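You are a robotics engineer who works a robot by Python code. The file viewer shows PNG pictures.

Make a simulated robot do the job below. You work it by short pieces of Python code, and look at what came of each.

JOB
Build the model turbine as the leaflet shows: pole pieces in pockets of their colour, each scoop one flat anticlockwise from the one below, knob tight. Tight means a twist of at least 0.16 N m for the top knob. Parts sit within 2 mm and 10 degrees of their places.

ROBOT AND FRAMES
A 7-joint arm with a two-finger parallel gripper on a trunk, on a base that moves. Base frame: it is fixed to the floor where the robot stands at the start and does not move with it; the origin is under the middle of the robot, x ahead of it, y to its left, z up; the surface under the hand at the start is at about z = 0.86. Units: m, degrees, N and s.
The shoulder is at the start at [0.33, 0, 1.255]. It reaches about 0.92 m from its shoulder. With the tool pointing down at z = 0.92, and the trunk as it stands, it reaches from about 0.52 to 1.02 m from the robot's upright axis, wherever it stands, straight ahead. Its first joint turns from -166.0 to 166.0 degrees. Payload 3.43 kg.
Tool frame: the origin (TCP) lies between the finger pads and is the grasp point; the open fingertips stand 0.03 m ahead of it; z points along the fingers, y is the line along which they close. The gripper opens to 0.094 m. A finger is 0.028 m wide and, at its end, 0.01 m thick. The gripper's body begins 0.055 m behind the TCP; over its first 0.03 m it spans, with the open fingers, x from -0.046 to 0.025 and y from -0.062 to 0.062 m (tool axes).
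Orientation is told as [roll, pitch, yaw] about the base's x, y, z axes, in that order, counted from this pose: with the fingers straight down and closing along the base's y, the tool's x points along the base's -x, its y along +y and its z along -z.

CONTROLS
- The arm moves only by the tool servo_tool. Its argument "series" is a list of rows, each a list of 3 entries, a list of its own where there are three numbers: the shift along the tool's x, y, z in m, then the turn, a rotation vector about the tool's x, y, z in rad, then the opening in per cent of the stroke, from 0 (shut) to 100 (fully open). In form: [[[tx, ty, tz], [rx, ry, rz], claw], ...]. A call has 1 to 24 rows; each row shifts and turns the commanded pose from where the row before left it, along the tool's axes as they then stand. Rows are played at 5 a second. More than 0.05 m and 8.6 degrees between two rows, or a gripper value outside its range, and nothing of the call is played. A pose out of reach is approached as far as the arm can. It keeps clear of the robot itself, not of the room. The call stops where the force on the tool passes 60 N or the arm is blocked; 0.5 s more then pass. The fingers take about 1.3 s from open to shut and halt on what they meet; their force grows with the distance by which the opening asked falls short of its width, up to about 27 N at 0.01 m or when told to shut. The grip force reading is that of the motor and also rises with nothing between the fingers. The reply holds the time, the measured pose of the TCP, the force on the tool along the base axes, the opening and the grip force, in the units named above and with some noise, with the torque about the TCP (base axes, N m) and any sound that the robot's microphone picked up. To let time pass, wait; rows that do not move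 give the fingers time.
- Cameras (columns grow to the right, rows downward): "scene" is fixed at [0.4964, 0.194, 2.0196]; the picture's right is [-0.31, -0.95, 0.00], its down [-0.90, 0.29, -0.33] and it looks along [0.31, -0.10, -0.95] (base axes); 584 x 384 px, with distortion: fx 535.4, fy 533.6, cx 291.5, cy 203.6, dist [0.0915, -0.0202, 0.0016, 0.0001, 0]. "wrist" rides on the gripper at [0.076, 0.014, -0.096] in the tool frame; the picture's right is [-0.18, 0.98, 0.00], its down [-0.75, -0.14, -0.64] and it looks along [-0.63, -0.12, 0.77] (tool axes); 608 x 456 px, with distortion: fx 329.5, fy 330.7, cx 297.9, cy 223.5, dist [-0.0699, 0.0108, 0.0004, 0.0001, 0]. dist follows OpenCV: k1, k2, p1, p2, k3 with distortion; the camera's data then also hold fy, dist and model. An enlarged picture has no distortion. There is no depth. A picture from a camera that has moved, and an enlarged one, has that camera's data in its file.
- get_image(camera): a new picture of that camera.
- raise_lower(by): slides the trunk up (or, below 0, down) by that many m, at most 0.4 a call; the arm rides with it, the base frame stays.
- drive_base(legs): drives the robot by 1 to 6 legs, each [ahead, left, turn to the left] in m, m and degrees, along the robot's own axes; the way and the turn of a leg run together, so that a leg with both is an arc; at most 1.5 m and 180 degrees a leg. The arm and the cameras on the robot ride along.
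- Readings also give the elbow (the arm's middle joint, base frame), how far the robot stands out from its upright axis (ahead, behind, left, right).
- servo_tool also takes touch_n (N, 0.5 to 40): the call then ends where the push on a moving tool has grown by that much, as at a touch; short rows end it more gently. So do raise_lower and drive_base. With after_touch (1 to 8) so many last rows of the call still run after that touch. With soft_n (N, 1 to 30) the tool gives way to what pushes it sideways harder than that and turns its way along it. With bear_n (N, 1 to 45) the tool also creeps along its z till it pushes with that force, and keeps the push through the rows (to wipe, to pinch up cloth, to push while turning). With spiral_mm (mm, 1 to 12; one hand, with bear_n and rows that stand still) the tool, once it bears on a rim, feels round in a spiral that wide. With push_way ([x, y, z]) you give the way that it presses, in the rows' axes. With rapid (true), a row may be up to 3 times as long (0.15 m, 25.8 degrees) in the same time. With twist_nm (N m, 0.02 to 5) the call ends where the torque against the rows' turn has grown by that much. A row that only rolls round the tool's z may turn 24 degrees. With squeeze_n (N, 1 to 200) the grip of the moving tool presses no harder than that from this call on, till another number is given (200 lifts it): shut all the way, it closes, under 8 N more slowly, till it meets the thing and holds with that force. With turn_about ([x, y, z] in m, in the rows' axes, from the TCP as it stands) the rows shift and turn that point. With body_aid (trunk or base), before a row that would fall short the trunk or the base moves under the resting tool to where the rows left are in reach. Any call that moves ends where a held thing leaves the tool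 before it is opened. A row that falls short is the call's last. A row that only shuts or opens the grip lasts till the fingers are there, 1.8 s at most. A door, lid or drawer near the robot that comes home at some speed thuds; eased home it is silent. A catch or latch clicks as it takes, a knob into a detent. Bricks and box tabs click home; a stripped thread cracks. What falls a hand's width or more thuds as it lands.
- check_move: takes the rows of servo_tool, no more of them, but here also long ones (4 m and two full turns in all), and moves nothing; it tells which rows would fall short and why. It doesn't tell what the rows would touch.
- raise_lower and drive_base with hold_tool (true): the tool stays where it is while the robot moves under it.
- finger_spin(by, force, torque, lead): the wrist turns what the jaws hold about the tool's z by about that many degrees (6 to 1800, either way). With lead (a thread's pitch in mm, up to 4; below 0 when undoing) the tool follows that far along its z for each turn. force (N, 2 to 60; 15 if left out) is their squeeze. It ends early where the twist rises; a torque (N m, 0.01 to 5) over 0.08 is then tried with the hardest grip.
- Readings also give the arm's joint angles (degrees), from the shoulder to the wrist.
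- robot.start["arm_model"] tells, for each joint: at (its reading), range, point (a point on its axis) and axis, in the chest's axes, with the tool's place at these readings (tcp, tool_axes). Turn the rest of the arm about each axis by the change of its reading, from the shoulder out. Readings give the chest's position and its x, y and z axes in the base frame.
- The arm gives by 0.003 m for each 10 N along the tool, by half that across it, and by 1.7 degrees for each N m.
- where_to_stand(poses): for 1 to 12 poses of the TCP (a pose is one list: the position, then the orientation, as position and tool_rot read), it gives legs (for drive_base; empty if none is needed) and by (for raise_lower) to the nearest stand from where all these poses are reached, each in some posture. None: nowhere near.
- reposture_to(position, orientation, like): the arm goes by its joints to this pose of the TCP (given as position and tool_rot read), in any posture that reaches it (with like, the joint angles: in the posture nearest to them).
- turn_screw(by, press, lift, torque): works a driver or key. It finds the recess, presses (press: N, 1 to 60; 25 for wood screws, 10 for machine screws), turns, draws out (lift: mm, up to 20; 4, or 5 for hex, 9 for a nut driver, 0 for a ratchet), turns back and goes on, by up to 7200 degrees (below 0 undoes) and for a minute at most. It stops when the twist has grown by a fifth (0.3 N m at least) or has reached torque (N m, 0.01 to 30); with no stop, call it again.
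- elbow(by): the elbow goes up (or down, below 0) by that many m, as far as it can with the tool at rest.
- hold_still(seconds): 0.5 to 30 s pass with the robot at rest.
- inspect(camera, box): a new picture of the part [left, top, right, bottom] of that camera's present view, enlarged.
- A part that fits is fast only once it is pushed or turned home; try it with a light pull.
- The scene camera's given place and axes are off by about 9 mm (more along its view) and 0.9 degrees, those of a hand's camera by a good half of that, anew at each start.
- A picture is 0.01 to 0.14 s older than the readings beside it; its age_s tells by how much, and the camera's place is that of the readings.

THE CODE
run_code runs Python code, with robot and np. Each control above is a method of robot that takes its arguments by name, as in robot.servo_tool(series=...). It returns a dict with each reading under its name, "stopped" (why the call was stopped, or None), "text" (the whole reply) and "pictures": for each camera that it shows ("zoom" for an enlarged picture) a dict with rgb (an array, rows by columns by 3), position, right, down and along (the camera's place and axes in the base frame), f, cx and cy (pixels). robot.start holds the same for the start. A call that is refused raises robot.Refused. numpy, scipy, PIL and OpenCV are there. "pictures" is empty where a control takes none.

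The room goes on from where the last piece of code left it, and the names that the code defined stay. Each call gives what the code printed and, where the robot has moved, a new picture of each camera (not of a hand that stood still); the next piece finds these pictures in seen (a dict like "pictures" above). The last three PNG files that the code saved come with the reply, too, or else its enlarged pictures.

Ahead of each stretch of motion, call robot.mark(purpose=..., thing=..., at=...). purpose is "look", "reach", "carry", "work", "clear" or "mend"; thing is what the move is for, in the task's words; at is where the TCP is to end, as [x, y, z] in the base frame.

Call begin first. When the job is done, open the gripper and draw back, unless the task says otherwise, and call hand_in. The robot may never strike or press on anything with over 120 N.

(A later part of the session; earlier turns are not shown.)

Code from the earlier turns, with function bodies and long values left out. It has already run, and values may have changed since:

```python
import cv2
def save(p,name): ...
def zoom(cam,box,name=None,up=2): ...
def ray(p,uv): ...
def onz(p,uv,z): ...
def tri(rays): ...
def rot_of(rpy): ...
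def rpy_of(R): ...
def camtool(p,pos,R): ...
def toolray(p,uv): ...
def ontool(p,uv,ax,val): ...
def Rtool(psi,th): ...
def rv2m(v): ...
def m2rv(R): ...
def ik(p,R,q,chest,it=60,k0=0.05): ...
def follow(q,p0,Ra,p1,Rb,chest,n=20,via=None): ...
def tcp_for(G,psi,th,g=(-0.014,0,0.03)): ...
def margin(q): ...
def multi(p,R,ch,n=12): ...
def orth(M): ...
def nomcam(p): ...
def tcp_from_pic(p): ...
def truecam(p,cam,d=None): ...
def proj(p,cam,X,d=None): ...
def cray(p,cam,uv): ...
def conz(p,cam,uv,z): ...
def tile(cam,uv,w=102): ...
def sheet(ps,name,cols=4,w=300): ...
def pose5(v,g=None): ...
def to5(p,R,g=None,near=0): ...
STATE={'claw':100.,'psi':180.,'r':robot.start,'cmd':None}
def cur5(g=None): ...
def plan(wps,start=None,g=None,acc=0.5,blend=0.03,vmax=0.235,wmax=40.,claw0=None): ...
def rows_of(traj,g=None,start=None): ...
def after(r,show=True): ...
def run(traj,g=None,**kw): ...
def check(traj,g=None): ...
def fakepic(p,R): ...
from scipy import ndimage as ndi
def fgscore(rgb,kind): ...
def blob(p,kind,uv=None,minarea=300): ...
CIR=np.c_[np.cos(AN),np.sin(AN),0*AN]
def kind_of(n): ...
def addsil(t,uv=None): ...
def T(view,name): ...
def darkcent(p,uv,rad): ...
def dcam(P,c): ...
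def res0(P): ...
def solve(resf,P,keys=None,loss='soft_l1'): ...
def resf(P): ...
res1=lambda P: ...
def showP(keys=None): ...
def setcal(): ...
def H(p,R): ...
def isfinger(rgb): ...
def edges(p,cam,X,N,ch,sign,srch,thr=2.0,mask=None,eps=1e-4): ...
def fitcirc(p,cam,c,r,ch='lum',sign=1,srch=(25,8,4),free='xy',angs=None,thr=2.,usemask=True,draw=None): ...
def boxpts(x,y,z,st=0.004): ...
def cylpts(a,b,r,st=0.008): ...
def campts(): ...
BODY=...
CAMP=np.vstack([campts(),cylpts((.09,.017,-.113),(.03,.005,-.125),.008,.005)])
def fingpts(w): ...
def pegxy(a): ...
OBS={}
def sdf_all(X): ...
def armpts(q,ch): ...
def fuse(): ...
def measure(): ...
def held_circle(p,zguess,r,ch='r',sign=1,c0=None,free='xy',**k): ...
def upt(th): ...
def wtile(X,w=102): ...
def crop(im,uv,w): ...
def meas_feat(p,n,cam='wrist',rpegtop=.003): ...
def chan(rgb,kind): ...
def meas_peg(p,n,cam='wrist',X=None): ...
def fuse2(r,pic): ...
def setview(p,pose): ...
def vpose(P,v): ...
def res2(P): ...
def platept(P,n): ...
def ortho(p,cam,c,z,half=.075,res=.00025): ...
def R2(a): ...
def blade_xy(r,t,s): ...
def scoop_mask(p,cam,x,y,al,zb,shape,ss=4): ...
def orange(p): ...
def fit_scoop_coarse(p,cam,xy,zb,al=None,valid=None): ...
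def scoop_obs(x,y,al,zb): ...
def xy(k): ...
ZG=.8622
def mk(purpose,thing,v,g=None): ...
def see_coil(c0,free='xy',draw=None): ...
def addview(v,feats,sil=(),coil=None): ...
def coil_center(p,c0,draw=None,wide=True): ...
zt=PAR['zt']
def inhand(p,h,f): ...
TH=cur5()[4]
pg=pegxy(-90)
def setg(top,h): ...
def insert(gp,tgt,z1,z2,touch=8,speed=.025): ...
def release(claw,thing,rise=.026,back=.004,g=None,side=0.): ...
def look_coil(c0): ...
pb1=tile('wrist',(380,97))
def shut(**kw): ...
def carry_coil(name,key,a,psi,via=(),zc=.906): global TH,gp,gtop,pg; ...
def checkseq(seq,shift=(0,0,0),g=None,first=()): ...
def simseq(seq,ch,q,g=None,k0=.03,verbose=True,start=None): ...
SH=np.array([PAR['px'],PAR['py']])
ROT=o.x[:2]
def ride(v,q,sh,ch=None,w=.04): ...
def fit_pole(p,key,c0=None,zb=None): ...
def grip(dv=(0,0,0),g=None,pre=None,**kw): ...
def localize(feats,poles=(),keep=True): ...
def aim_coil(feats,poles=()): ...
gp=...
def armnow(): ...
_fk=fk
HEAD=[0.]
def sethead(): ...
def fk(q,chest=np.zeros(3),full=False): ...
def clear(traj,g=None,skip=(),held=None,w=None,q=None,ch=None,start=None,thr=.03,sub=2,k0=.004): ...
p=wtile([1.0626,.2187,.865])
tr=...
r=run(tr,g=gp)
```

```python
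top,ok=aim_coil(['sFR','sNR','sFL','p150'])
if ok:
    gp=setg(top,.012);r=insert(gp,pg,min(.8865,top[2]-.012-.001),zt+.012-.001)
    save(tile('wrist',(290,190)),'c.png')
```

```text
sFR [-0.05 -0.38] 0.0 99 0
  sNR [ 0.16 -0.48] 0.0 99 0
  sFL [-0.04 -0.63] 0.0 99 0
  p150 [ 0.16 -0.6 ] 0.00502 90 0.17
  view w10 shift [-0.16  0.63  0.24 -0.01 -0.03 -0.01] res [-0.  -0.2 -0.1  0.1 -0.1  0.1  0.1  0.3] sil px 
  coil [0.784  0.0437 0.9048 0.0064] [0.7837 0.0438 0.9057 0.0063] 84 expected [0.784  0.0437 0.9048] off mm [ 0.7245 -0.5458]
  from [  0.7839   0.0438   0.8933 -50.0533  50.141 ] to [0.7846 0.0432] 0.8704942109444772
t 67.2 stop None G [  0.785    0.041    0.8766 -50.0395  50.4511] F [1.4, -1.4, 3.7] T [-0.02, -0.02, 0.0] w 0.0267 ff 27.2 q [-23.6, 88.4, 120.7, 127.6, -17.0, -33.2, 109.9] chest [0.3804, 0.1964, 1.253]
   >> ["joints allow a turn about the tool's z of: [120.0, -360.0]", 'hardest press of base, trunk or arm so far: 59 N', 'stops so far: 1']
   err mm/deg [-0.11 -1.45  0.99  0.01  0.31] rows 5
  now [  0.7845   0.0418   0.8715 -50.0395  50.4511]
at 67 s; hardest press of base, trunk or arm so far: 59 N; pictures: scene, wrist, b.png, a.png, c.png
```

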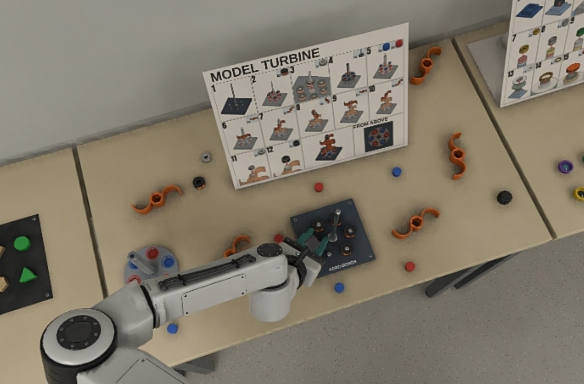

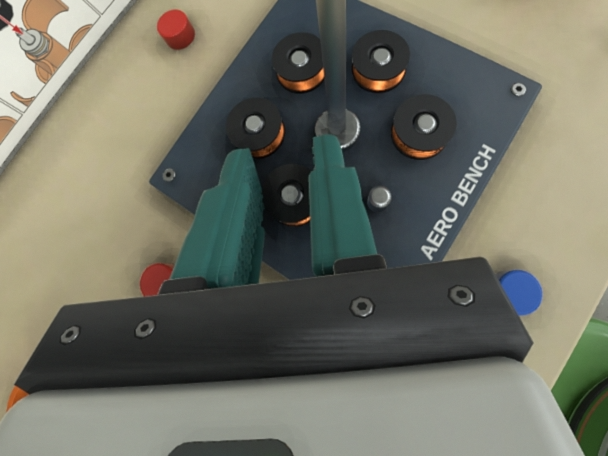

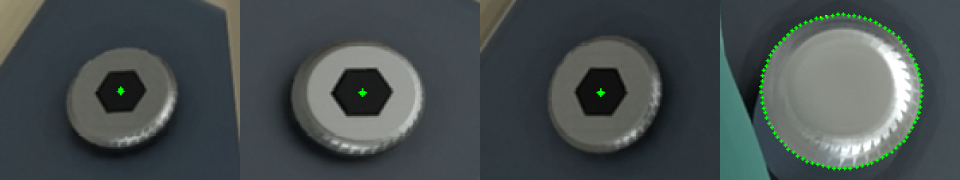

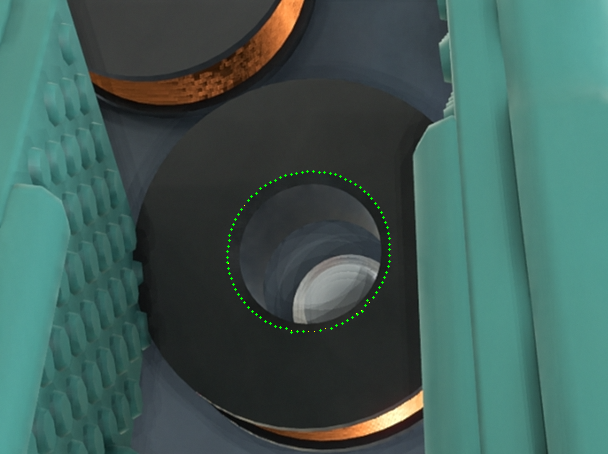

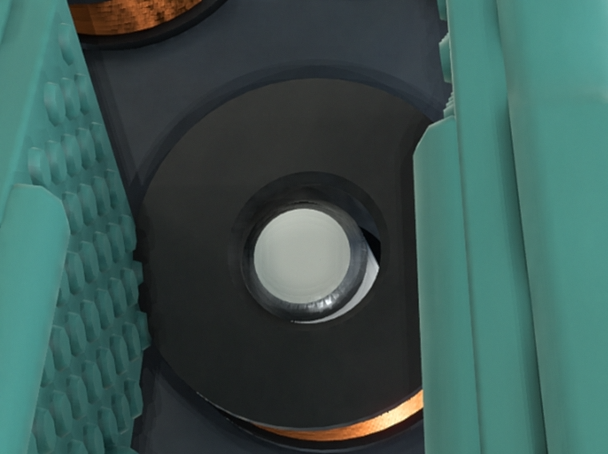

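```python
r=release(35,'coil 5',back=.006)
OBS['peg90']=[(*pegxy(90),.014,.884)]
v=[*xy('c3'),ZG,3,50]
tr=plan([dict(v=[.782,.08,.912,-42,50],claw=37,blend=.02),dict(v=[.83,.14,.92,-15,50],claw=40,blend=.05),dict(v=[.95,.24,.92,3,50],claw=43,blend=.05),dict(v=[*v[:2],.908,3,50],blend=.02),dict(v=v,speed=.07)],vmax=.2,wmax=35)
q=clear(tr,thr=.035);rc=check(tr)
tr2=plan([dict(v=[*v[:2],.92,3,50],claw=0),dict(v=[.94,.23,.92,3,50],blend=.05),dict(v=[.765,.10,.91,-25,50],blend=.05),dict(v=[*pegxy(150),.906,-30,50],blend=.015),dict(v=[*pegxy(150),.876,-30,50])],start=v)
clear(tr2,q=q,start=v,w=.027,skip=('c3',));check(np.vstack([tr,tr2]));
```

```text
t 68.8 stop None G [  0.7824   0.0468   0.9001 -49.9375  50.1329] F [0.7, 0.4, 0.3] T [0.0, -0.04, 0.0] w 0.0324 ff 0.0 q [-24.1, 92.3, 119.1, 130.3, -19.8, -33.7, 109.1] chest [0.3805, 0.1965, 1.2528]
   >> ["joints allow a turn about the tool's z of: [120.0, -360.0]", 'hardest press of base, trunk or arm so far: 59 N', 'stops so far: 1']
   err mm/deg [ 1.24  1.13 -2.49  0.1  -0.32] rows 4
clear: fing-table 3@14, fing-c3 6@14, fing-s3 9@14, fing-shaft 17@0, fing-peg90 18@0, fing-peg150 22@0, fing-plate 29@0, fing-b2 29@14, body-table 33@14, arm-rotor 64@14 | ik 0.0000 margin 12 min j1 -34 (j2 86) min|j6| 34 max j4 135 end [-26.  81. 109.  95. -27. -48. 102.]
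check: every row is in reach
clear: fing-plate 3@11, fing-peg90 4@11, fing-peg-150 4@11, fing-table 8@0, fing-peg150 8@11, fing-s3 16@0, fing-shaft 22@9, fing-sL 30@6, arm-rotor 68@0 | ik 0.0000 margin 6 min j1 -34 (j2 84) min|j6| 48 max j4 141 end [-22.  74. 117. 138. -11. -69. 102.]
check: every row is in reach
at 69 s; hardest press of base, trunk or arm so far: 59 N; pictures: scene, wrist
```

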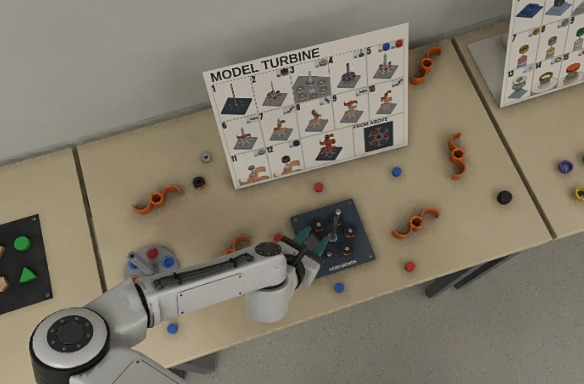

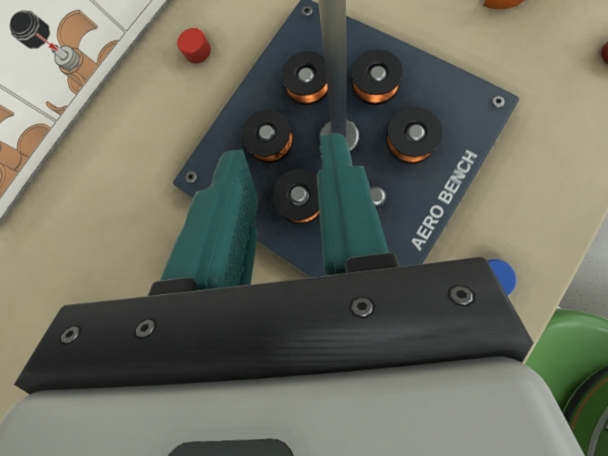

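```python
mk('reach','coil 6',v);r=run(tr);armnow()
x=look_coil(np.r_[xy('c3'),zt+.012])
```

```text
t 72.2 stop None G [ 1.0063  0.25    0.8633  2.7741 49.7204] F [-1.2, -0.4, 0.4] T [0.01, -0.02, 0.0] w 0.0394 ff 0.1 q [-26.1, 82.4, 110.0, 94.8, -27.9, -47.2, 101.2] chest [0.3805, 0.1969, 1.2498]
   >> ["joints allow a turn about the tool's z of: [120.0, -360.0]", 'hardest press of base, trunk or arm so far: 59 N', 'stops so far: 1']
   err mm/deg [-1.02 -0.69  1.13 -0.23 -0.28] rows 15
arm now {'rotor': 66, 'sL': 84} elbow [0.6411, 0.4579, 1.1916]
  coil [1.0077 0.25   0.8715 0.0063] 90 0.19 corner rel (fwd,left,up) mm [-1.4  0.1  3.8]
at 72 s; hardest press of base, trunk or arm so far: 59 N; pictures: scene, wrist, a.png
```

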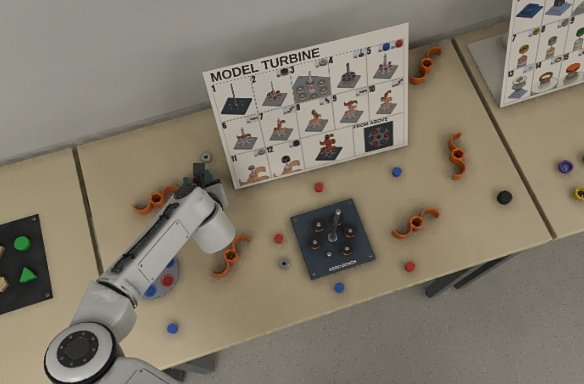

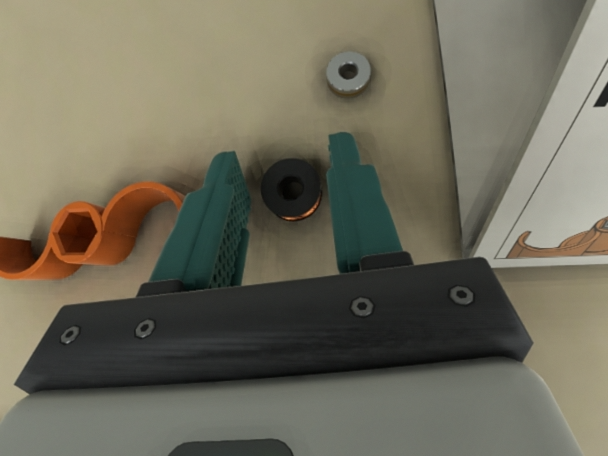

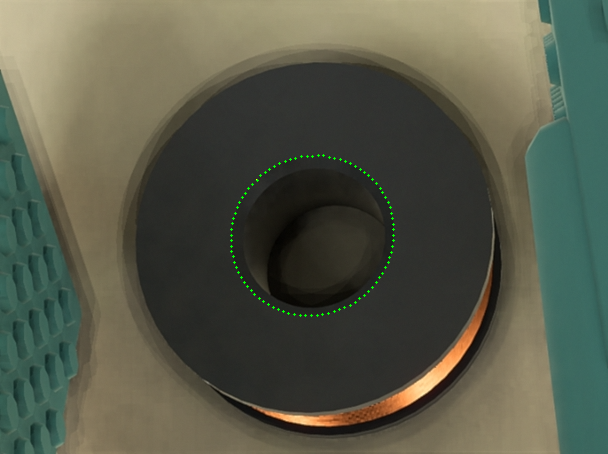

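```python
pb2=tile('wrist',(349,72));setview(pb2,STATE['pose']);save(pb2,'c.png')
shut()
p=tile('wrist',(290,190));gtop,gp=inhand(p,.012,coil_center)
TH=cur5()[4];c=cur5(gp);pg=pegxy(150);OBS.pop('c3')
tr=plan([dict(v=[*c[:2],.92,3,TH],claw=0,blend=.025),dict(v=[.94,.225,.92,3,TH],blend=.05),dict(v=[.765,.10,.912,-24,TH],blend=.05),dict(v=[*pg,.907,-30,TH],blend=.015,speed=.15),dict(v=[*pg,.890,-30,TH],speed=.08)],g=gp,vmax=.2,wmax=35)
clear(tr,g=gp,w=.027);rc=check(tr,g=gp)
if 'every row' in rc['text']:
    mk('carry','coil 6',[*pg,zt+.012,-30,TH],gp);r=run(tr,g=gp);armnow()
```

```text
t 73.2 stop None G [ 1.0067  0.2508  0.864   2.8218 49.6721] F [0.5, 0.8, 0.2] T [-0.02, 0.0, 0.01] w 0.0265 ff 26.6 q [-26.1, 82.4, 110.0, 94.8, -28.0, -47.2, 101.2] chest [0.3805, 0.1969, 1.2498]
   >> ['mean force: [0.13, -0.14, -0.22]', "joints allow a turn about the tool's z of: [120.0, -360.0]", 'hardest press of base, trunk or arm so far: 59 N', 'stops so far: 1']
  in hand [1.0078 0.2509 0.8715 0.0064] 85 0.15 rel corner mm [ 1.1  0.1 -4.5]
clear: fing-table 10@0, fing-peg150 14@13, fing-peg-150 15@13, fing-peg90 15@13, fing-s3 16@0, fing-plate 22@13, fing-shaft 23@12 | ik 0.0000 margin 5 min j1 -33 (j2 86) min|j6| 48 max j4 142 end [-20.  77. 114. 140. -14. -71. 100.]
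check: every row is in reach
t 76.6 stop None G [  0.7471   0.0206   0.8911 -29.8478  49.9746] F [-0.3, -0.1, 0.1] T [0.0, 0.01, 0.01] w 0.0265 ff 27.2 q [-19.6, 76.5, 115.1, 139.4, -12.8, -71.3, 99.6] chest [0.3799, 0.1963, 1.2513]
   >> ["joints allow a turn about the tool's z of: [130.0, -360.0]", 'hardest press of base, trunk or arm so far: 59 N', 'stops so far: 1']
   err mm/deg [-1.05 -2.58 -3.31  0.15  0.3 ] rows 14
arm now {} elbow [0.6593, 0.4217, 1.1491]
at 77 s; hardest press of base, trunk or arm so far: 59 N; pictures: scene, wrist, c.png
```

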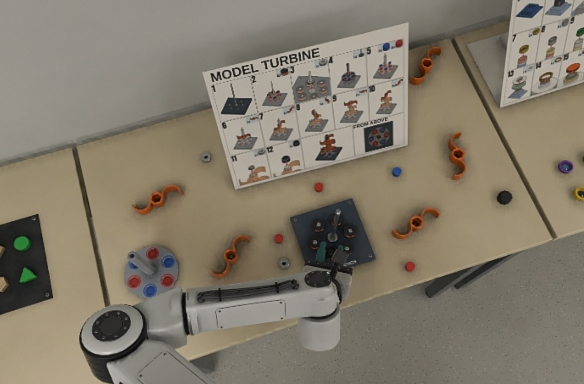

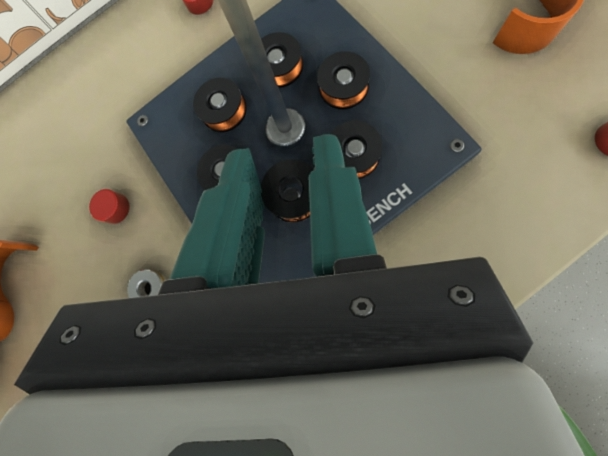

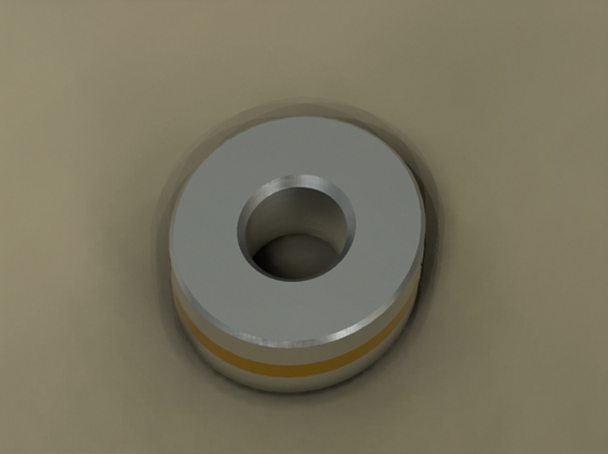

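```python
top,ok=aim_coil(['sFL','sNR'],['rL'])
if ok:
    gp=setg(top,.012);r=insert(gp,pg,min(.8865,top[2]-.012-.001),zt+.012-.001)
    save(tile('wrist',(290,190)),'c.png')
```

```text
sFL [ 0.41 -1.09] 0.0 99 0
  sNR [ 0.44 -1.22] 0.0 99 0
  view w11 shift [-0.39  1.1  -0.07  0.04  0.   -0.02] res [-0.  -0.  -0.   0.2] sil px 0.69
  coil [0.7475 0.0212 0.8986 0.0064] [0.7474 0.0212 0.899  0.0063] 70 expected [0.7476 0.0212 0.8986] off mm [1.6146 1.5382]
  from [  0.7475   0.0212   0.8868 -29.8641  49.9553] to [0.7491 0.0227] 0.8704942109444772
t 77.7 stop None G [  0.749    0.0223   0.8765 -29.933   50.2184] F [-1.5, -0.4, 4.4] T [-0.06, -0.07, -0.04] w 0.0265 ff 26.8 q [-20.3, 75.4, 117.3, 137.8, -10.2, -69.1, 99.2] chest [0.3797, 0.1963, 1.2515]
   >> ["joints allow a turn about the tool's z of: [130.0, -360.0]", 'hardest press of base, trunk or arm so far: 59 N', 'stops so far: 1']
   err mm/deg [ 0.76 -0.96  1.72 -0.07  0.26] rows 4
  now [  0.7499   0.0218   0.8722 -29.933   50.2184]
at 78 s; hardest press of base, trunk or arm so far: 59 N; pictures: scene, wrist, b.png, a.png, c.png
```

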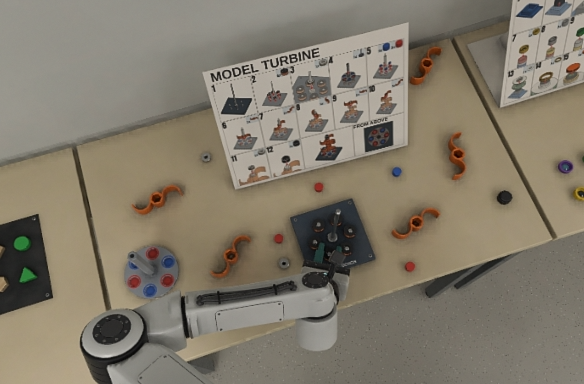

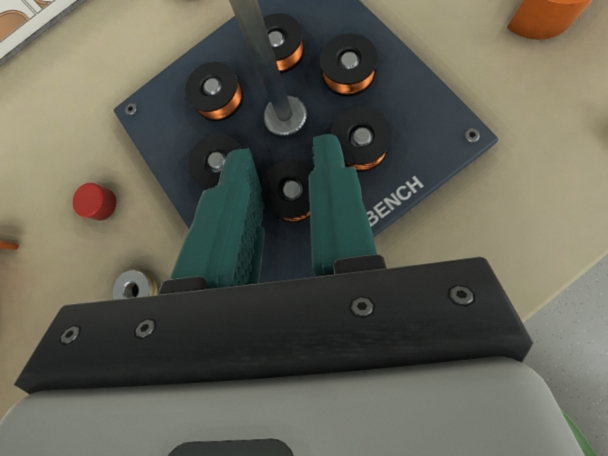

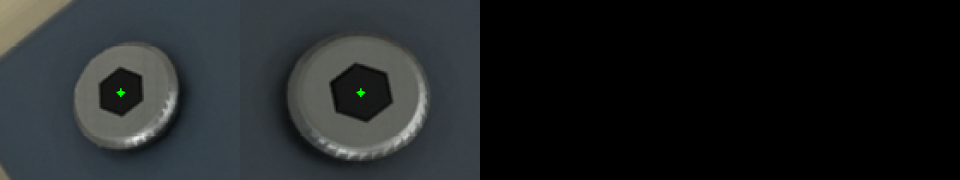

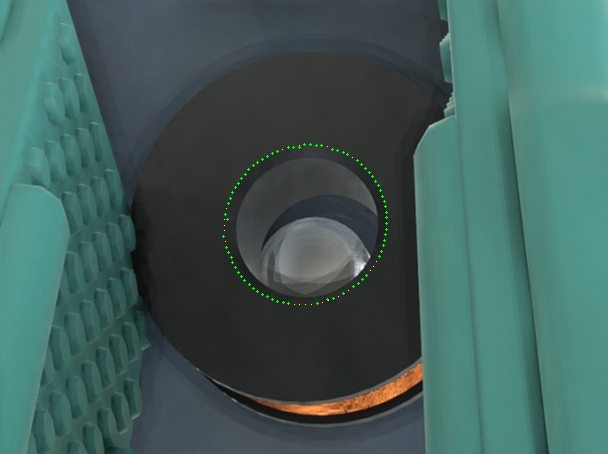

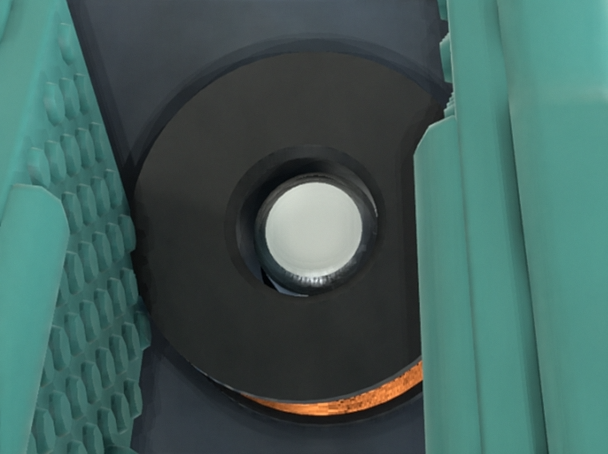

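```python
pc=tile('wrist',(285,115));setview(pc,STATE['pose'])
r=release(34.5,'coil 6',back=.005)
OBS['peg150']=[(*pegxy(150),.014,.884)]
ims=[]
for p,c0 in((pb1,(.7617,.1214)),(pb2,(1.0626,.2187))):
    d=p['rgb'].copy();c=conz(p,'wrist',(298,220) if p is pb1 else (296,228),zt+.007)
    x,i=fitcirc(p,'wrist',c,.0052,'lum',0,srch=(8,4,3),free='xyr',thr=.6,draw=d);print('hole',x,i['n'],i['rms'])
    y,i=fitcirc(p,'wrist',x[:3],.0105,'br',-1,srch=(10,4,3),free='xyr',thr=.3,draw=d);print('outer',y,i['n'],i['rms'])
    for rr,z in((.011,zt),(.011,zt+.0035),(.0044,zt+.0062)):
        for q in proj(p,'wrist',np.r_[x[:2],z]+rr*CIR): cv2.circle(d,(int(round(q[0])),int(round(q[1]))),0,(255,0,0),-1)
    ims.append(d)
d=pc['rgb'].copy()
for rr,z in((.011,zt+.012),(.011,zt+.016),(.004,zt+.016)):
    for q in proj(pc,'wrist',np.r_[SH,z]+rr*CIR): cv2.circle(d,(int(round(q[0])),int(round(q[1]))),0,(255,0,0),-1)
sheet(ims+[d],'a.png',cols=2,w=608)
```

```text
t 78.8 stop None G [  0.7459   0.0249   0.9009 -29.7895  49.7471] F [0.2, 1.0, 0.1] T [0.0, 0.0, 0.0] w 0.0325 ff 0.1 q [-20.3, 77.9, 114.1, 140.4, -14.6, -70.7, 99.3] chest [0.3799, 0.1963, 1.2513]
   >> ["joints allow a turn about the tool's z of: [130.0, -360.0]", 'hardest press of base, trunk or arm so far: 59 N', 'stops so far: 1']
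   err mm/deg [ 1.23  0.11 -1.58  0.14 -0.47] rows 4
hole [0.7642 0.1226 0.8665 0.0051] 81 0.09876760403357529
outer [0.7638 0.1224 0.8665 0.011 ] 70 0.4974072540599683
hole [1.066  0.2179 0.8665 0.0051] 88 0.18005540732432815
outer [1.0656 0.218  0.8665 0.0109] 74 0.5422010214130674
at 79 s; hardest press of base, trunk or arm so far: 59 N; pictures: scene, wrist, a.png
```

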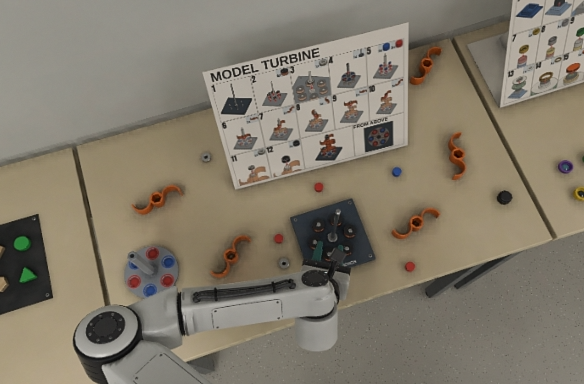

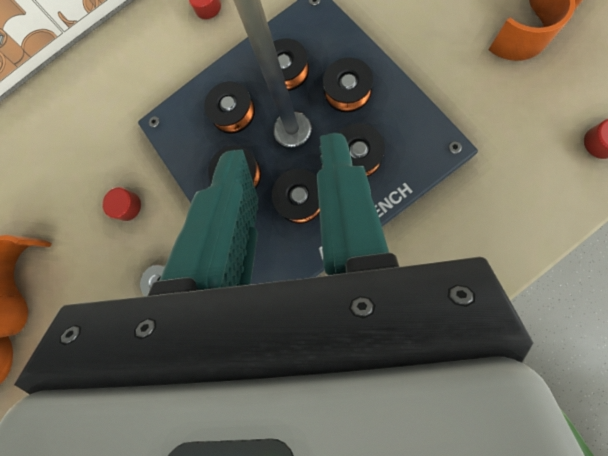

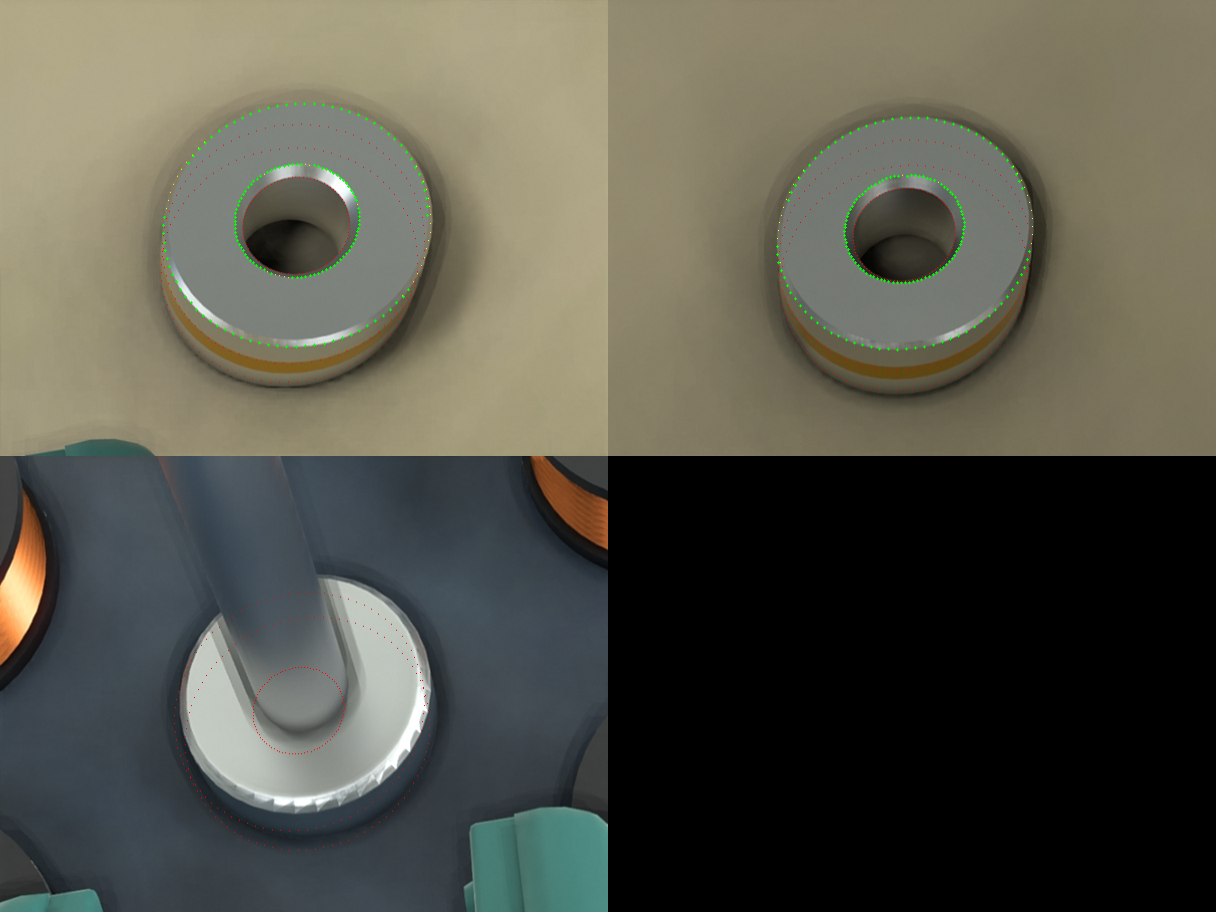

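```python
B2=np.array([1.066,.2179]);BF=np.array([.7642,.1226])
OBS['b2']=[(*B2,.011,zt+.007)];OBS['bF']=[(*BF,.011,zt+.007)]
OBS['rotor']=[(*ROT,.058,zt+.009),(*ROT,.015,zt+.02),(*ROT,.011,1.0135)]
for psi in(-15,-25):
    v=[*B2,.8615,psi,50]
    tr=plan([dict(v=[.752,.07,.912,-27,50],claw=37,blend=.025),dict(v=[.82,.135,.92,-12,50],claw=38,blend=.05),dict(v=[.97,.245,.92,-3,50],claw=39,blend=.05),dict(v=[*(B2+[-.008,.004]),.905,psi,50],blend=.02),dict(v=v,speed=.07)],vmax=.2,wmax=35)
    q=clear(tr,thr=.035);rc=check(tr)
    for psi2 in(-20,0):
        tr2=plan([dict(v=[*(B2+[-.01,.008]),.93,psi,50],claw=0),dict(v=[.95,.235,1.0,-3,50],blend=.06),dict(v=[.84,.09,1.095,psi2,50],blend=.05),dict(v=[*SH,1.095,psi2,50],blend=.015),dict(v=[*SH,1.07,psi2,50],blend=0),dict(v=[*SH,.88,psi2,50])],start=v)
        clear(tr2,q=q,start=v,w=.021,skip=('b2',));check(np.vstack([tr,tr2]));
```

```text
clear: body-leaflet 2@14, fing-table 2@14, fing-b2 7@14, body-s3 7@14, fing-leaflet 8@14, fing-peg150 18@0, cam-leaflet 22@14, fing-peg90 22@0, fing-peg-150 24@0, fing-shaft 27@0, fing-plate 30@0, body-table 32@14 | ik 0.0000 margin 5 min j1 -33 (j2 88) min|j6| 18 max j4 142 end [-15.  89. 121.  76. -46. -18. 118.]
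check: every row is in reach
clear: fing-shaft 2@17, body-leaflet 5@0, fing-peg90 5@17, fing-peg-90 6@17, fing-peg-150 7@17, fing-plate 7@17, fing-table 8@0, fing-peg30 9@17, body-s3 13@0, fing-leaflet 13@0, fing-peg150 14@17, cam-shaft 16@16, fing-peg-30 18@17, cam-leaflet 25@0 | ik 0.0000 margin 9 min j1 -33 (j2 103) min|j6| 19 max j4 138 end [ -3.  85. 118. 131. -15. -78.  78.]
check: every row is in reach
clear: fing-shaft 2@17, body-leaflet 5@0, fing-peg-90 6@17, fing-peg90 6@17, fing-plate 7@17, fing-table 8@0, fing-peg-150 11@17, fing-peg150 11@17, body-s3 13@0, fing-leaflet 13@0, fing-peg-30 14@17, fing-peg30 14@17, cam-shaft 16@16, cam-leaflet 25@0 | ik 0.0000 margin 14 min j1 -31 (j2 102) min|j6| 19 max j4 133 end [ 10.  86. 118. 125. -25. -95.  59.]
check: every row is in reach
clear: fing-table 2@15, fing-leaflet 7@15, fing-b2 7@15, body-s3 8@15, body-leaflet 11@15, fing-peg150 18@0, fing-peg90 22@0, fing-peg-150 24@0, fing-shaft 27@0, cam-leaflet 29@15, fing-plate 29@0, body-table 32@15, arm-rotor 66@13 | ik 0.0000 margin 5 min j1 -33 (j2 87) min|j6| 0 max j4 142 end [ -9.  97. 137.  71. -53.   0. 117.]
check: every row is in reach
clear: fing-shaft 2@17, fing-peg90 5@17, fing-peg-90 6@17, fing-peg-150 7@17, fing-plate 7@17, fing-table 8@0, fing-peg30 9@17, fing-leaflet 12@0, body-s3 13@0, fing-peg150 14@17, body-leaflet 14@0, cam-shaft 16@16, fing-peg-30 18@17, arm-rotor 66@1 | ik 0.0000 margin 9 min j1 -33 (j2 102) min|j6| 0 max j4 138 end [ -3.  85. 118. 131. -15. -78.  78.]
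check: every row is in reach
clear: fing-shaft 2@17, fing-peg-90 6@17, fing-peg90 6@17, fing-plate 7@17, fing-table 8@0, fing-peg-150 11@17, fing-peg150 11@17, fing-leaflet 12@0, body-s3 13@0, fing-peg-30 14@17, fing-peg30 14@17, body-leaflet 14@0, cam-shaft 16@16, arm-rotor 66@1 | ik 0.0000 margin 10 min j1 -32 (j2 101) min|j6| 0 max j4 133 end [  9.  86. 118. 125. -25. -95.  59.]
check: every row is in reach
at 79 s; hardest press of base, trunk or arm so far: 59 N; pictures: scene, wrist
```

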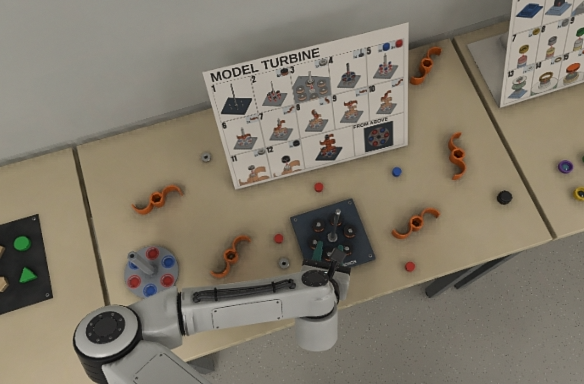

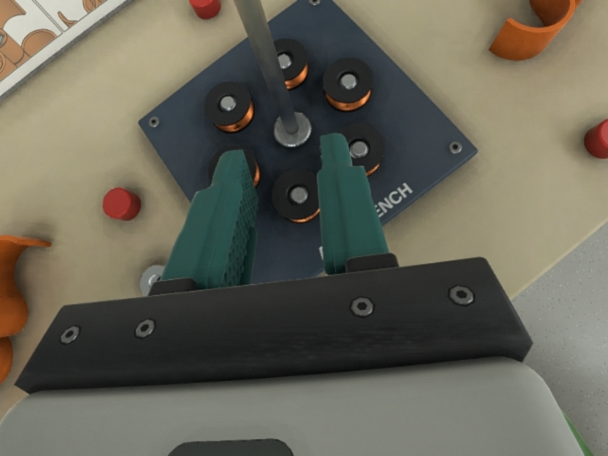

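```python
psi=-25;v=[*B2,.8635,psi,50]
tr=plan([dict(v=[.752,.07,.912,-27,50],claw=37,blend=.025),dict(v=[.82,.135,.92,-12,50],claw=38,blend=.05),dict(v=[.97,.25,.92,-6,50],claw=38,blend=.05),dict(v=[*(B2+[-.012,.01]),.905,psi,50],blend=.02,speed=.15),dict(v=v,speed=.06)],vmax=.2,wmax=33)
q=clear(tr,thr=.03);rc=check(tr)
if 'every row' in rc['text']:
    mk('reach','lower bearing',v);r=run(tr);armnow()
```

```text
clear: fing-table 4@16, fing-b2 7@16, fing-leaflet 8@16, body-s3 10@16, body-leaflet 12@16, fing-peg150 18@0, fing-peg90 22@0, fing-peg-150 24@0, fing-shaft 27@0, cam-leaflet 29@16, fing-plate 29@0, arm-rotor 60@13 | ik 0.0000 margin 5 min j1 -34 (j2 89) min|j6| 0 max j4 142 end [ -9.  97. 136.  71. -50.  -0. 113.]
check: every row is in reach
t 82.7 stop None G [  1.0681   0.2197   0.8647 -24.7999  49.8939] F [-0.7, 1.0, -0.5] T [-0.04, 0.0, 0.0] w 0.0357 ff 0.1 q [-8.7, 96.9, 136.0, 71.7, -47.6, -0.8, 111.0] chest [0.3812, 0.196, 1.2525]
   >> ["joints allow a turn about the tool's z of: [140.0, -310.0]", 'hardest press of base, trunk or arm so far: 59 N', 'stops so far: 1']
   err mm/deg [ 2.08  1.77  1.21  0.2  -0.11] rows 17
arm now {'rotor': 68} elbow [0.7039, 0.3809, 1.2692]
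at 83 s; hardest press of base, trunk or arm so far: 59 N; pictures: scene, wrist
```

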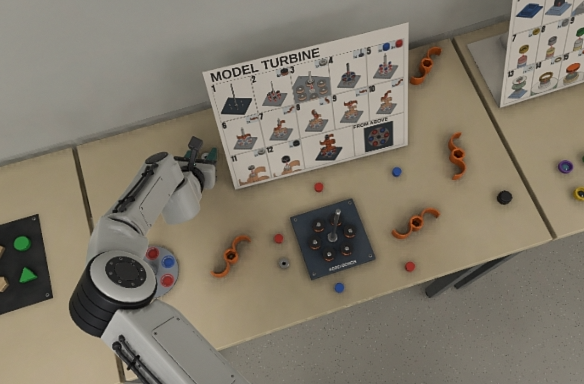

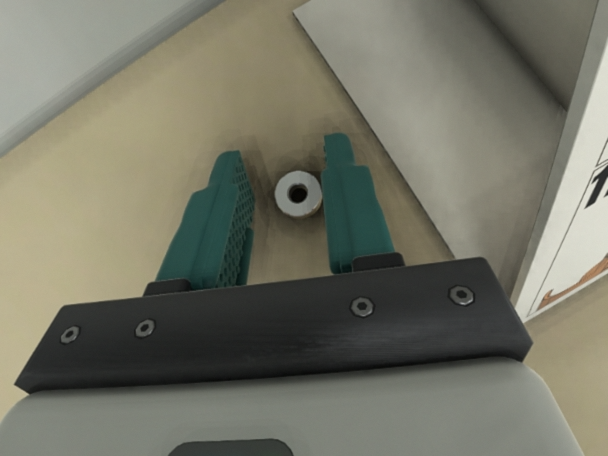

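```python
def bear_center(p,c0,draw=None,wide=True):
    x=np.r_[c0,0]
    if wide: x,i=fitcirc(p,'wrist',c0,.0048,'lum',1,free='xy',srch=(45,15,6),thr=1)
    x,i=fitcirc(p,'wrist',x[:3],.0051,'lum',0,free='xy',srch=(5,3),thr=.5)
    return fitcirc(p,'wrist',x[:3],.0051,'lum',0,free='xyr',srch=(3,2.5),thr=.5,draw=draw)
def look(c0,f,name='a.png'):
    p=wtile(c0);setview(p,STATE['pose']);d=p['rgb'].copy()
    x,i=f(p,c0,draw=d);save(dict(rgb=d),name)
    c=cur5();print('  part',x,i['n'],round(i['rms'],2),'corner rel (fwd,left,up) mm',np.r_[R2(-c[3])@(c[:2]-x[:2]),c[2]-zt].round(4)*1000);return x
x=look(np.r_[B2,zt+.007],bear_center,'b.png')
if np.linalg.norm(x[:2]-B2)<.003:
    v=[*x[:2],.8612,-25,50]
    r=run(plan([dict(v=v,speed=.02)]))
    x=look(np.r_[x[:2],zt+.007],bear_center)
```

```text
part [1.0663 0.2171 0.8665 0.005 ] 25 0.61 corner rel (fwd,left,up) mm [0.5 3.1 5.2]
t 83.5 stop None G [  1.0649   0.2161   0.8622 -25.317   49.8531] F [-0.4, -0.3, -1.0] T [-0.01, -0.03, 0.0] w 0.0357 ff 0.1 q [-8.9, 96.5, 135.5, 71.9, -47.1, -1.0, 111.4] chest [0.3813, 0.1959, 1.2525]
   >> ["joints allow a turn about the tool's z of: [140.0, -310.0]", 'hardest press of base, trunk or arm so far: 59 N', 'stops so far: 1']
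   err mm/deg [-1.43 -1.    1.   -0.32 -0.15] rows 2
  part [1.0652 0.2177 0.8665 0.0051] 26 0.64 corner rel (fwd,left,up) mm [ 0.3 -1.6  2.7]
at 84 s; hardest press of base, trunk or arm so far: 59 N; pictures: scene, wrist, b.png, a.png
```

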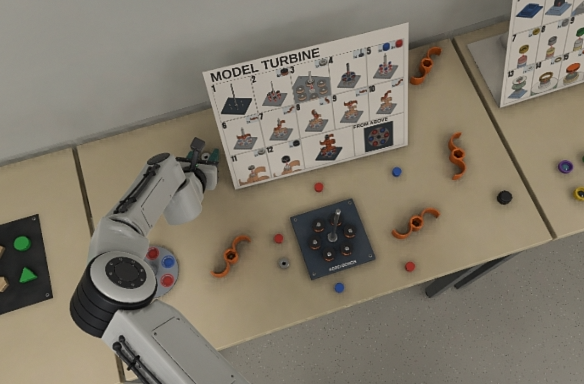

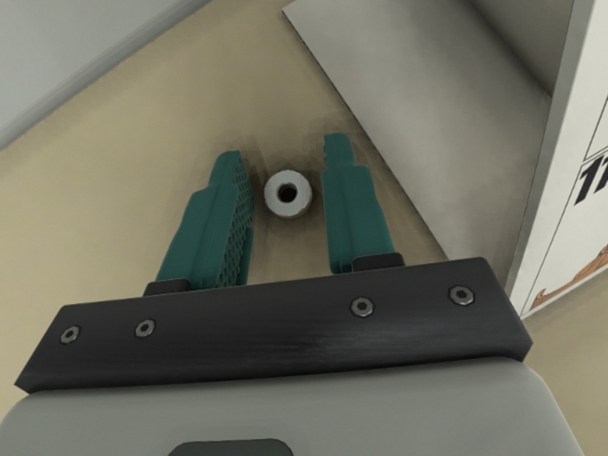

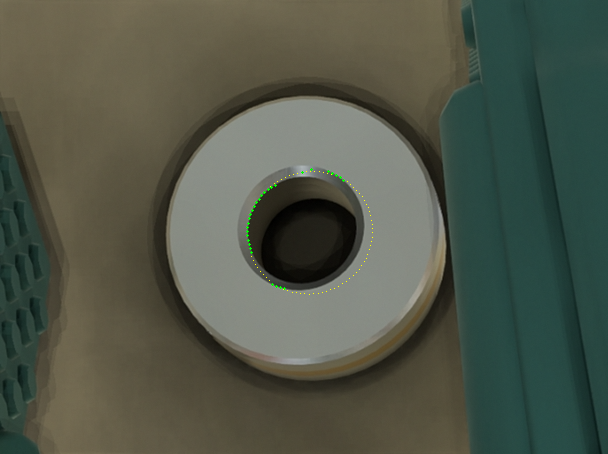

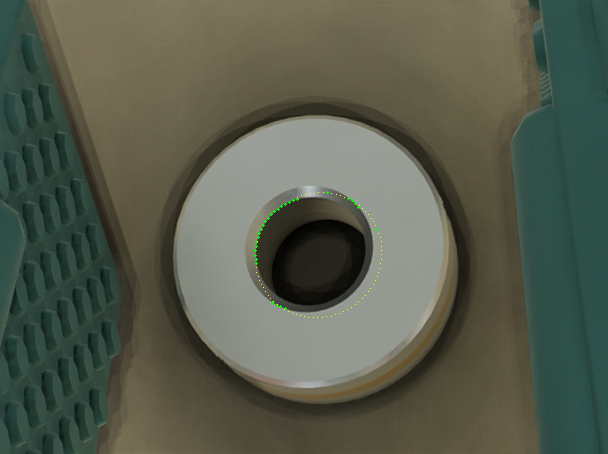

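```python
def face(p,seeds,tol=5):
    im=cv2.GaussianBlur(p['rgb'],(0,0),1.2);a=im.astype(float)
    s=np.round(seeds).astype(int);ok=(s[:,0]>0)&(s[:,0]<a.shape[1])&(s[:,1]>0)&(s[:,1]<a.shape[0]);s=s[ok]
    col=np.median(a[s[:,1],s[:,0]],axis=0)
    g=np.hypot(*[ndi.gaussian_filter(a.sum(2)/3,1.0,order=o) for o in((0,1),(1,0))])
    m=(np.abs(a-col).max(2)<max(14,.14*col.mean()))&(g<tol/4)
    lab,n=ndi.label(m);l=np.bincount(lab[s[:,1],s[:,0]]);l[0]=0;return lab==l.argmax()
def bear_center(p,c0,draw=None,wide=True,ri=.0051,ro=.0105):
    c0=np.array(c0,float)
    m=face(p,proj(p,'wrist',c0+.0078*CIR));m=ndi.binary_dilation(ndi.binary_closing(m,iterations=1),iterations=2)
    hole=ndi.binary_fill_holes(m)&~m;lab,n=ndi.label(hole)
    if n:
        k=np.bincount(lab.ravel())[1:].argmax()+1;ys,xs=np.nonzero(lab==k);c0=conz(p,'wrist',(xs.mean(),ys.mean()),c0[2])
    x,i=fitcirc(p,'wrist',c0,ri,'lum',0,free='xy',srch=(3,),thr=.5)
    return fitcirc(p,'wrist',x[:3],ri,'lum',0,free='xyr',srch=(3,2.5),thr=.5,draw=draw)
x=look(np.r_[x[:2],zt+.007],bear_center,'b.png')
c=cur5();v=np.r_[(x[:2]+c[:2])/2,c[2]-.0012,c[3:]]
r=run(np.array([np.r_[v,34],np.r_[v,30],np.r_[v,0]]))
x=look(np.r_[cur5()[:2],zt+.007],bear_center)
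```

```text
part [1.0661 0.218  0.8665 0.0051] 90 0.14 corner rel (fwd,left,up) mm [-0.3 -2.3  2.7]
t 84.6 stop None G [  1.0666   0.2168   0.8604 -25.2447  50.4961] F [0.9, -0.4, 2.4] T [0.02, -0.04, 0.0] w 0.0209 ff 27.5 q [-9.4, 95.7, 134.9, 71.4, -46.7, -0.6, 111.7] chest [0.3812, 0.1959, 1.2525]
   >> ['mean force: [0.15, -0.38, 1.39]', "joints allow a turn about the tool's z of: [140.0, -310.0]", 'hardest press of base, trunk or arm so far: 59 N', 'stops so far: 1']
   err mm/deg [ 1.1  -0.23 -0.64  0.07  0.64] rows 3
  part [1.0703 0.2198 0.8665 0.0051] 19 0.84 corner rel (fwd,left,up) mm [-2.1 -4.3  0.9]
at 85 s; hardest press of base, trunk or arm so far: 59 N; pictures: scene, wrist, b.png, a.png
```

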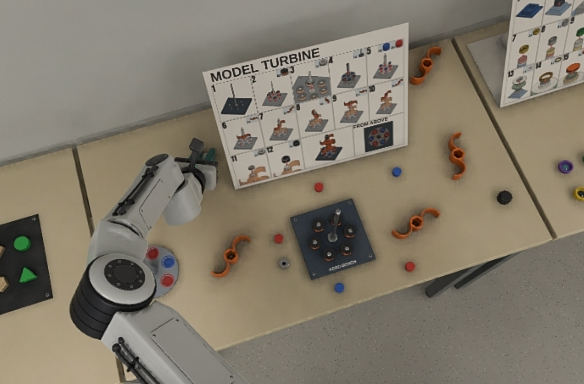

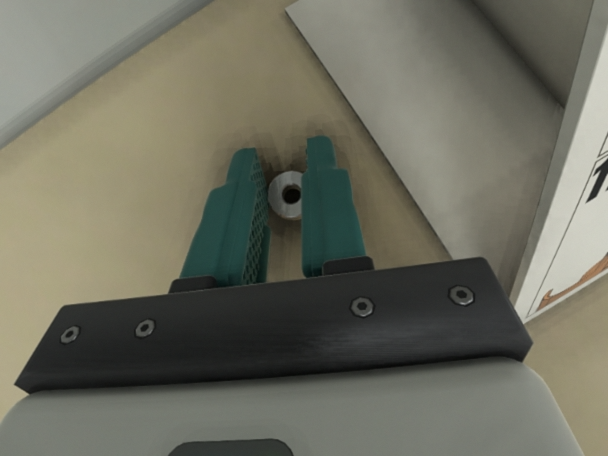

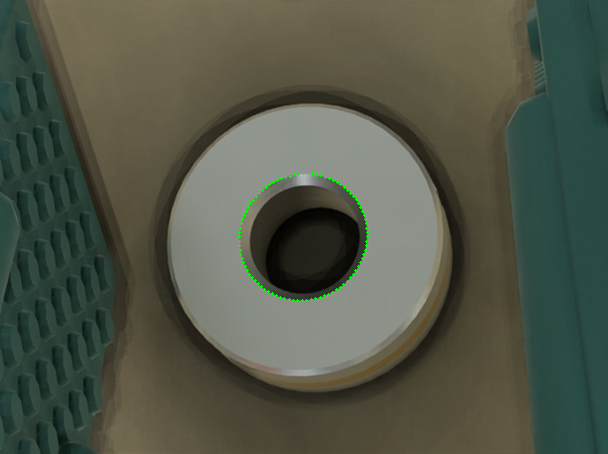

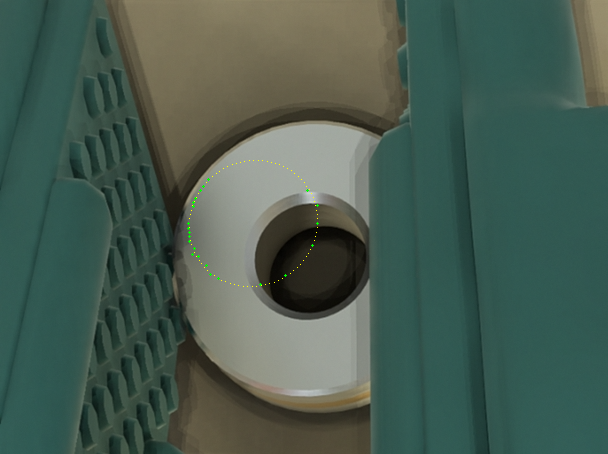

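```python
def hough(p,c0,circles,rng_=.003,st=.0002,cap=4.,ch='lum'):
    img=cv2.GaussianBlur(chan(p['rgb'],ch),(0,0),1.3);gx=cv2.Sobel(img,cv2.CV_32F,1,0)/8;gy=cv2.Sobel(img,cv2.CV_32F,0,1)/8
    m=isfinger(p['rgb']);gx[m]=0;gy[m]=0;c0=np.array(c0,float)
    UV=[];NN=[]
    for r_,dz in circles:
        X=c0+[0,0,dz]+r_*CIR;uv=proj(p,'wrist',X);t=np.roll(uv,-1,0)-np.roll(uv,1,0);n=np.c_[t[:,1],-t[:,0]];UV.append(uv);NN.append(n/np.linalg.norm(n,axis=1)[:,None])
    UV=np.vstack(UV);NN=np.vstack(NN);u0=proj(p,'wrist',c0)[0];best=(-1,None)
    for sc,(R_,S_) in enumerate(((rng_,st),(st*1.5,st/4))):
        base=np.zeros(2) if best[1] is None else best[1]
        for dx in np.arange(-R_,R_+1e-9,S_):
            for dy in np.arange(-R_,R_+1e-9,S_):
                d=base+[dx,dy];q=UV+proj(p,'wrist',c0+[*d,0])[0]-u0
                a=ndi.map_coordinates(gx,q.T[::-1],order=1);b=ndi.map_coordinates(gy,q.T[::-1],order=1)
                s=np.minimum(np.abs(a*NN[:,0]+b*NN[:,1]),cap).sum()
                if s>best[0]: best=(s,d)
    return c0+[*best[1],0]
def bear_center(p,c0,draw=None,wide=True):
    c=hough(p,c0,[(.0051,0),(.0044,-.0007),(.0105,0)],.0036 if wide else .0016)
    return fitcirc(p,'wrist',c,.0051,'lum',0,free='xyr',srch=(3,2.5),thr=.5,draw=draw)
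x=look(np.r_[cur5()[:2],zt+.007],bear_center)
o,R=STATE['pose'];gtop=R.T@(x[:3]-o);TH=cur5()[4];gp=gtop-.007*upt(TH)
c=cur5(gp);OBS.pop('b2');PSI=-12
tr=plan([dict(v=[*(c[:2]+[-.008,.006]),.915,c[3],TH],claw=0,blend=.025,speed=.15),dict(v=[.96,.24,.99,-6,TH],blend=.06),dict(v=[.83,.07,1.092,PSI,TH],blend=.05),dict(v=[*SH,1.09,PSI,TH],blend=.015),dict(v=[*SH,1.071,PSI,TH],speed=.06)],g=gp,vmax=.2,wmax=33)
q=clear(tr,g=gp,w=.021);rc=check(tr,g=gp);print(len(tr))
```

```text
part [1.0656 0.2175 0.8665 0.0051] 78 0.21 corner rel (fwd,left,up) mm [ 1.2 -0.2  0.9]
clear: fing-table 7@0, body-s3 11@0, body-leaflet 13@0, fing-leaflet 14@0, fing-shaft 14@15, arm-rotor 65@1 | ik 0.0000 margin 10 min j1 -32 (j2 103) min|j6| 1 max j4 137 end [ -4. 105.  93. 137. -48. -86.  76.]
check: every row is in reach
16
at 85 s; hardest press of base, trunk or arm so far: 59 N; pictures: scene, wrist, a.png
```

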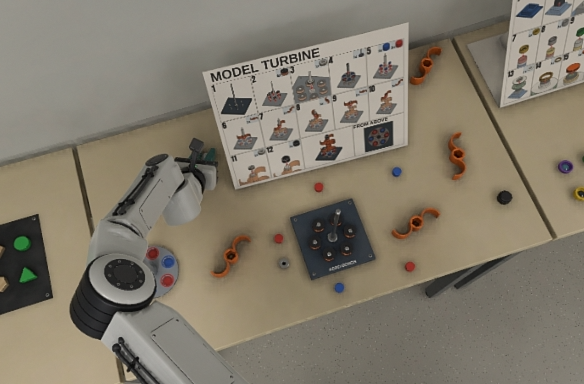

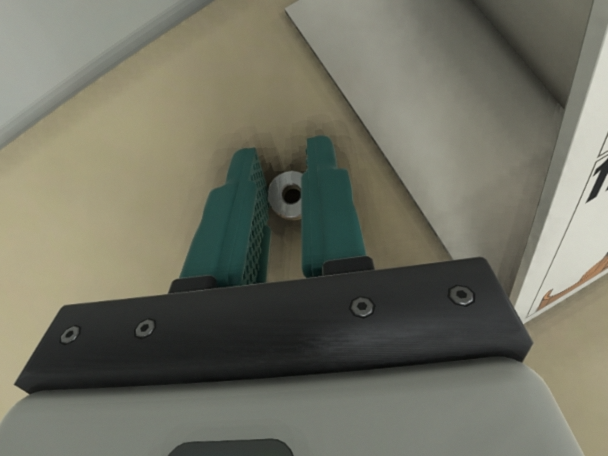

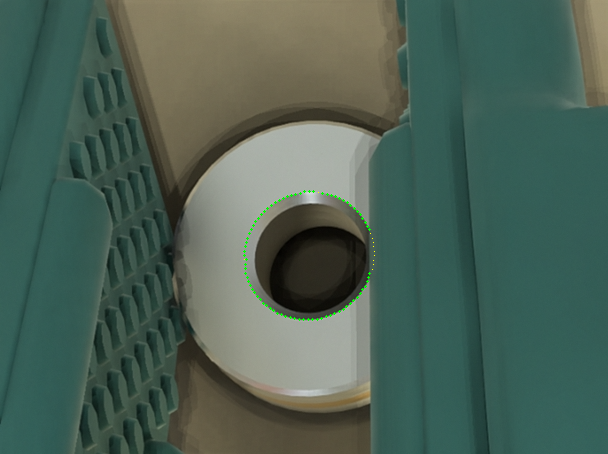

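```python
mk('carry','lower bearing',[*SH,.8775,PSI,TH],gp);r=run(tr,g=gp);armnow()
save(tile('wrist',(290,205),120),'a.png')
```

```text
t 88.3 stop None G [  0.7848   0.0014   1.0713 -12.0931  50.3164] F [-0.1, 0.9, -0.2] T [-0.01, 0.01, 0.03] w 0.021 ff 27.0 q [-3.7, 104.4, 92.1, 137.1, -48.3, -86.6, 77.5] chest [0.3812, 0.1959, 1.2528]
   >> ["joints allow a turn about the tool's z of: [50.0, -290.0]", 'hardest press of base, trunk or arm so far: 59 N', 'stops so far: 1']
   err mm/deg [-0.89 -0.33 -0.52 -0.09 -0.18] rows 16
arm now {} elbow [0.7159, 0.3334, 1.3422]
at 88 s; hardest press of base, trunk or arm so far: 59 N; pictures: scene, wrist, a.png
```

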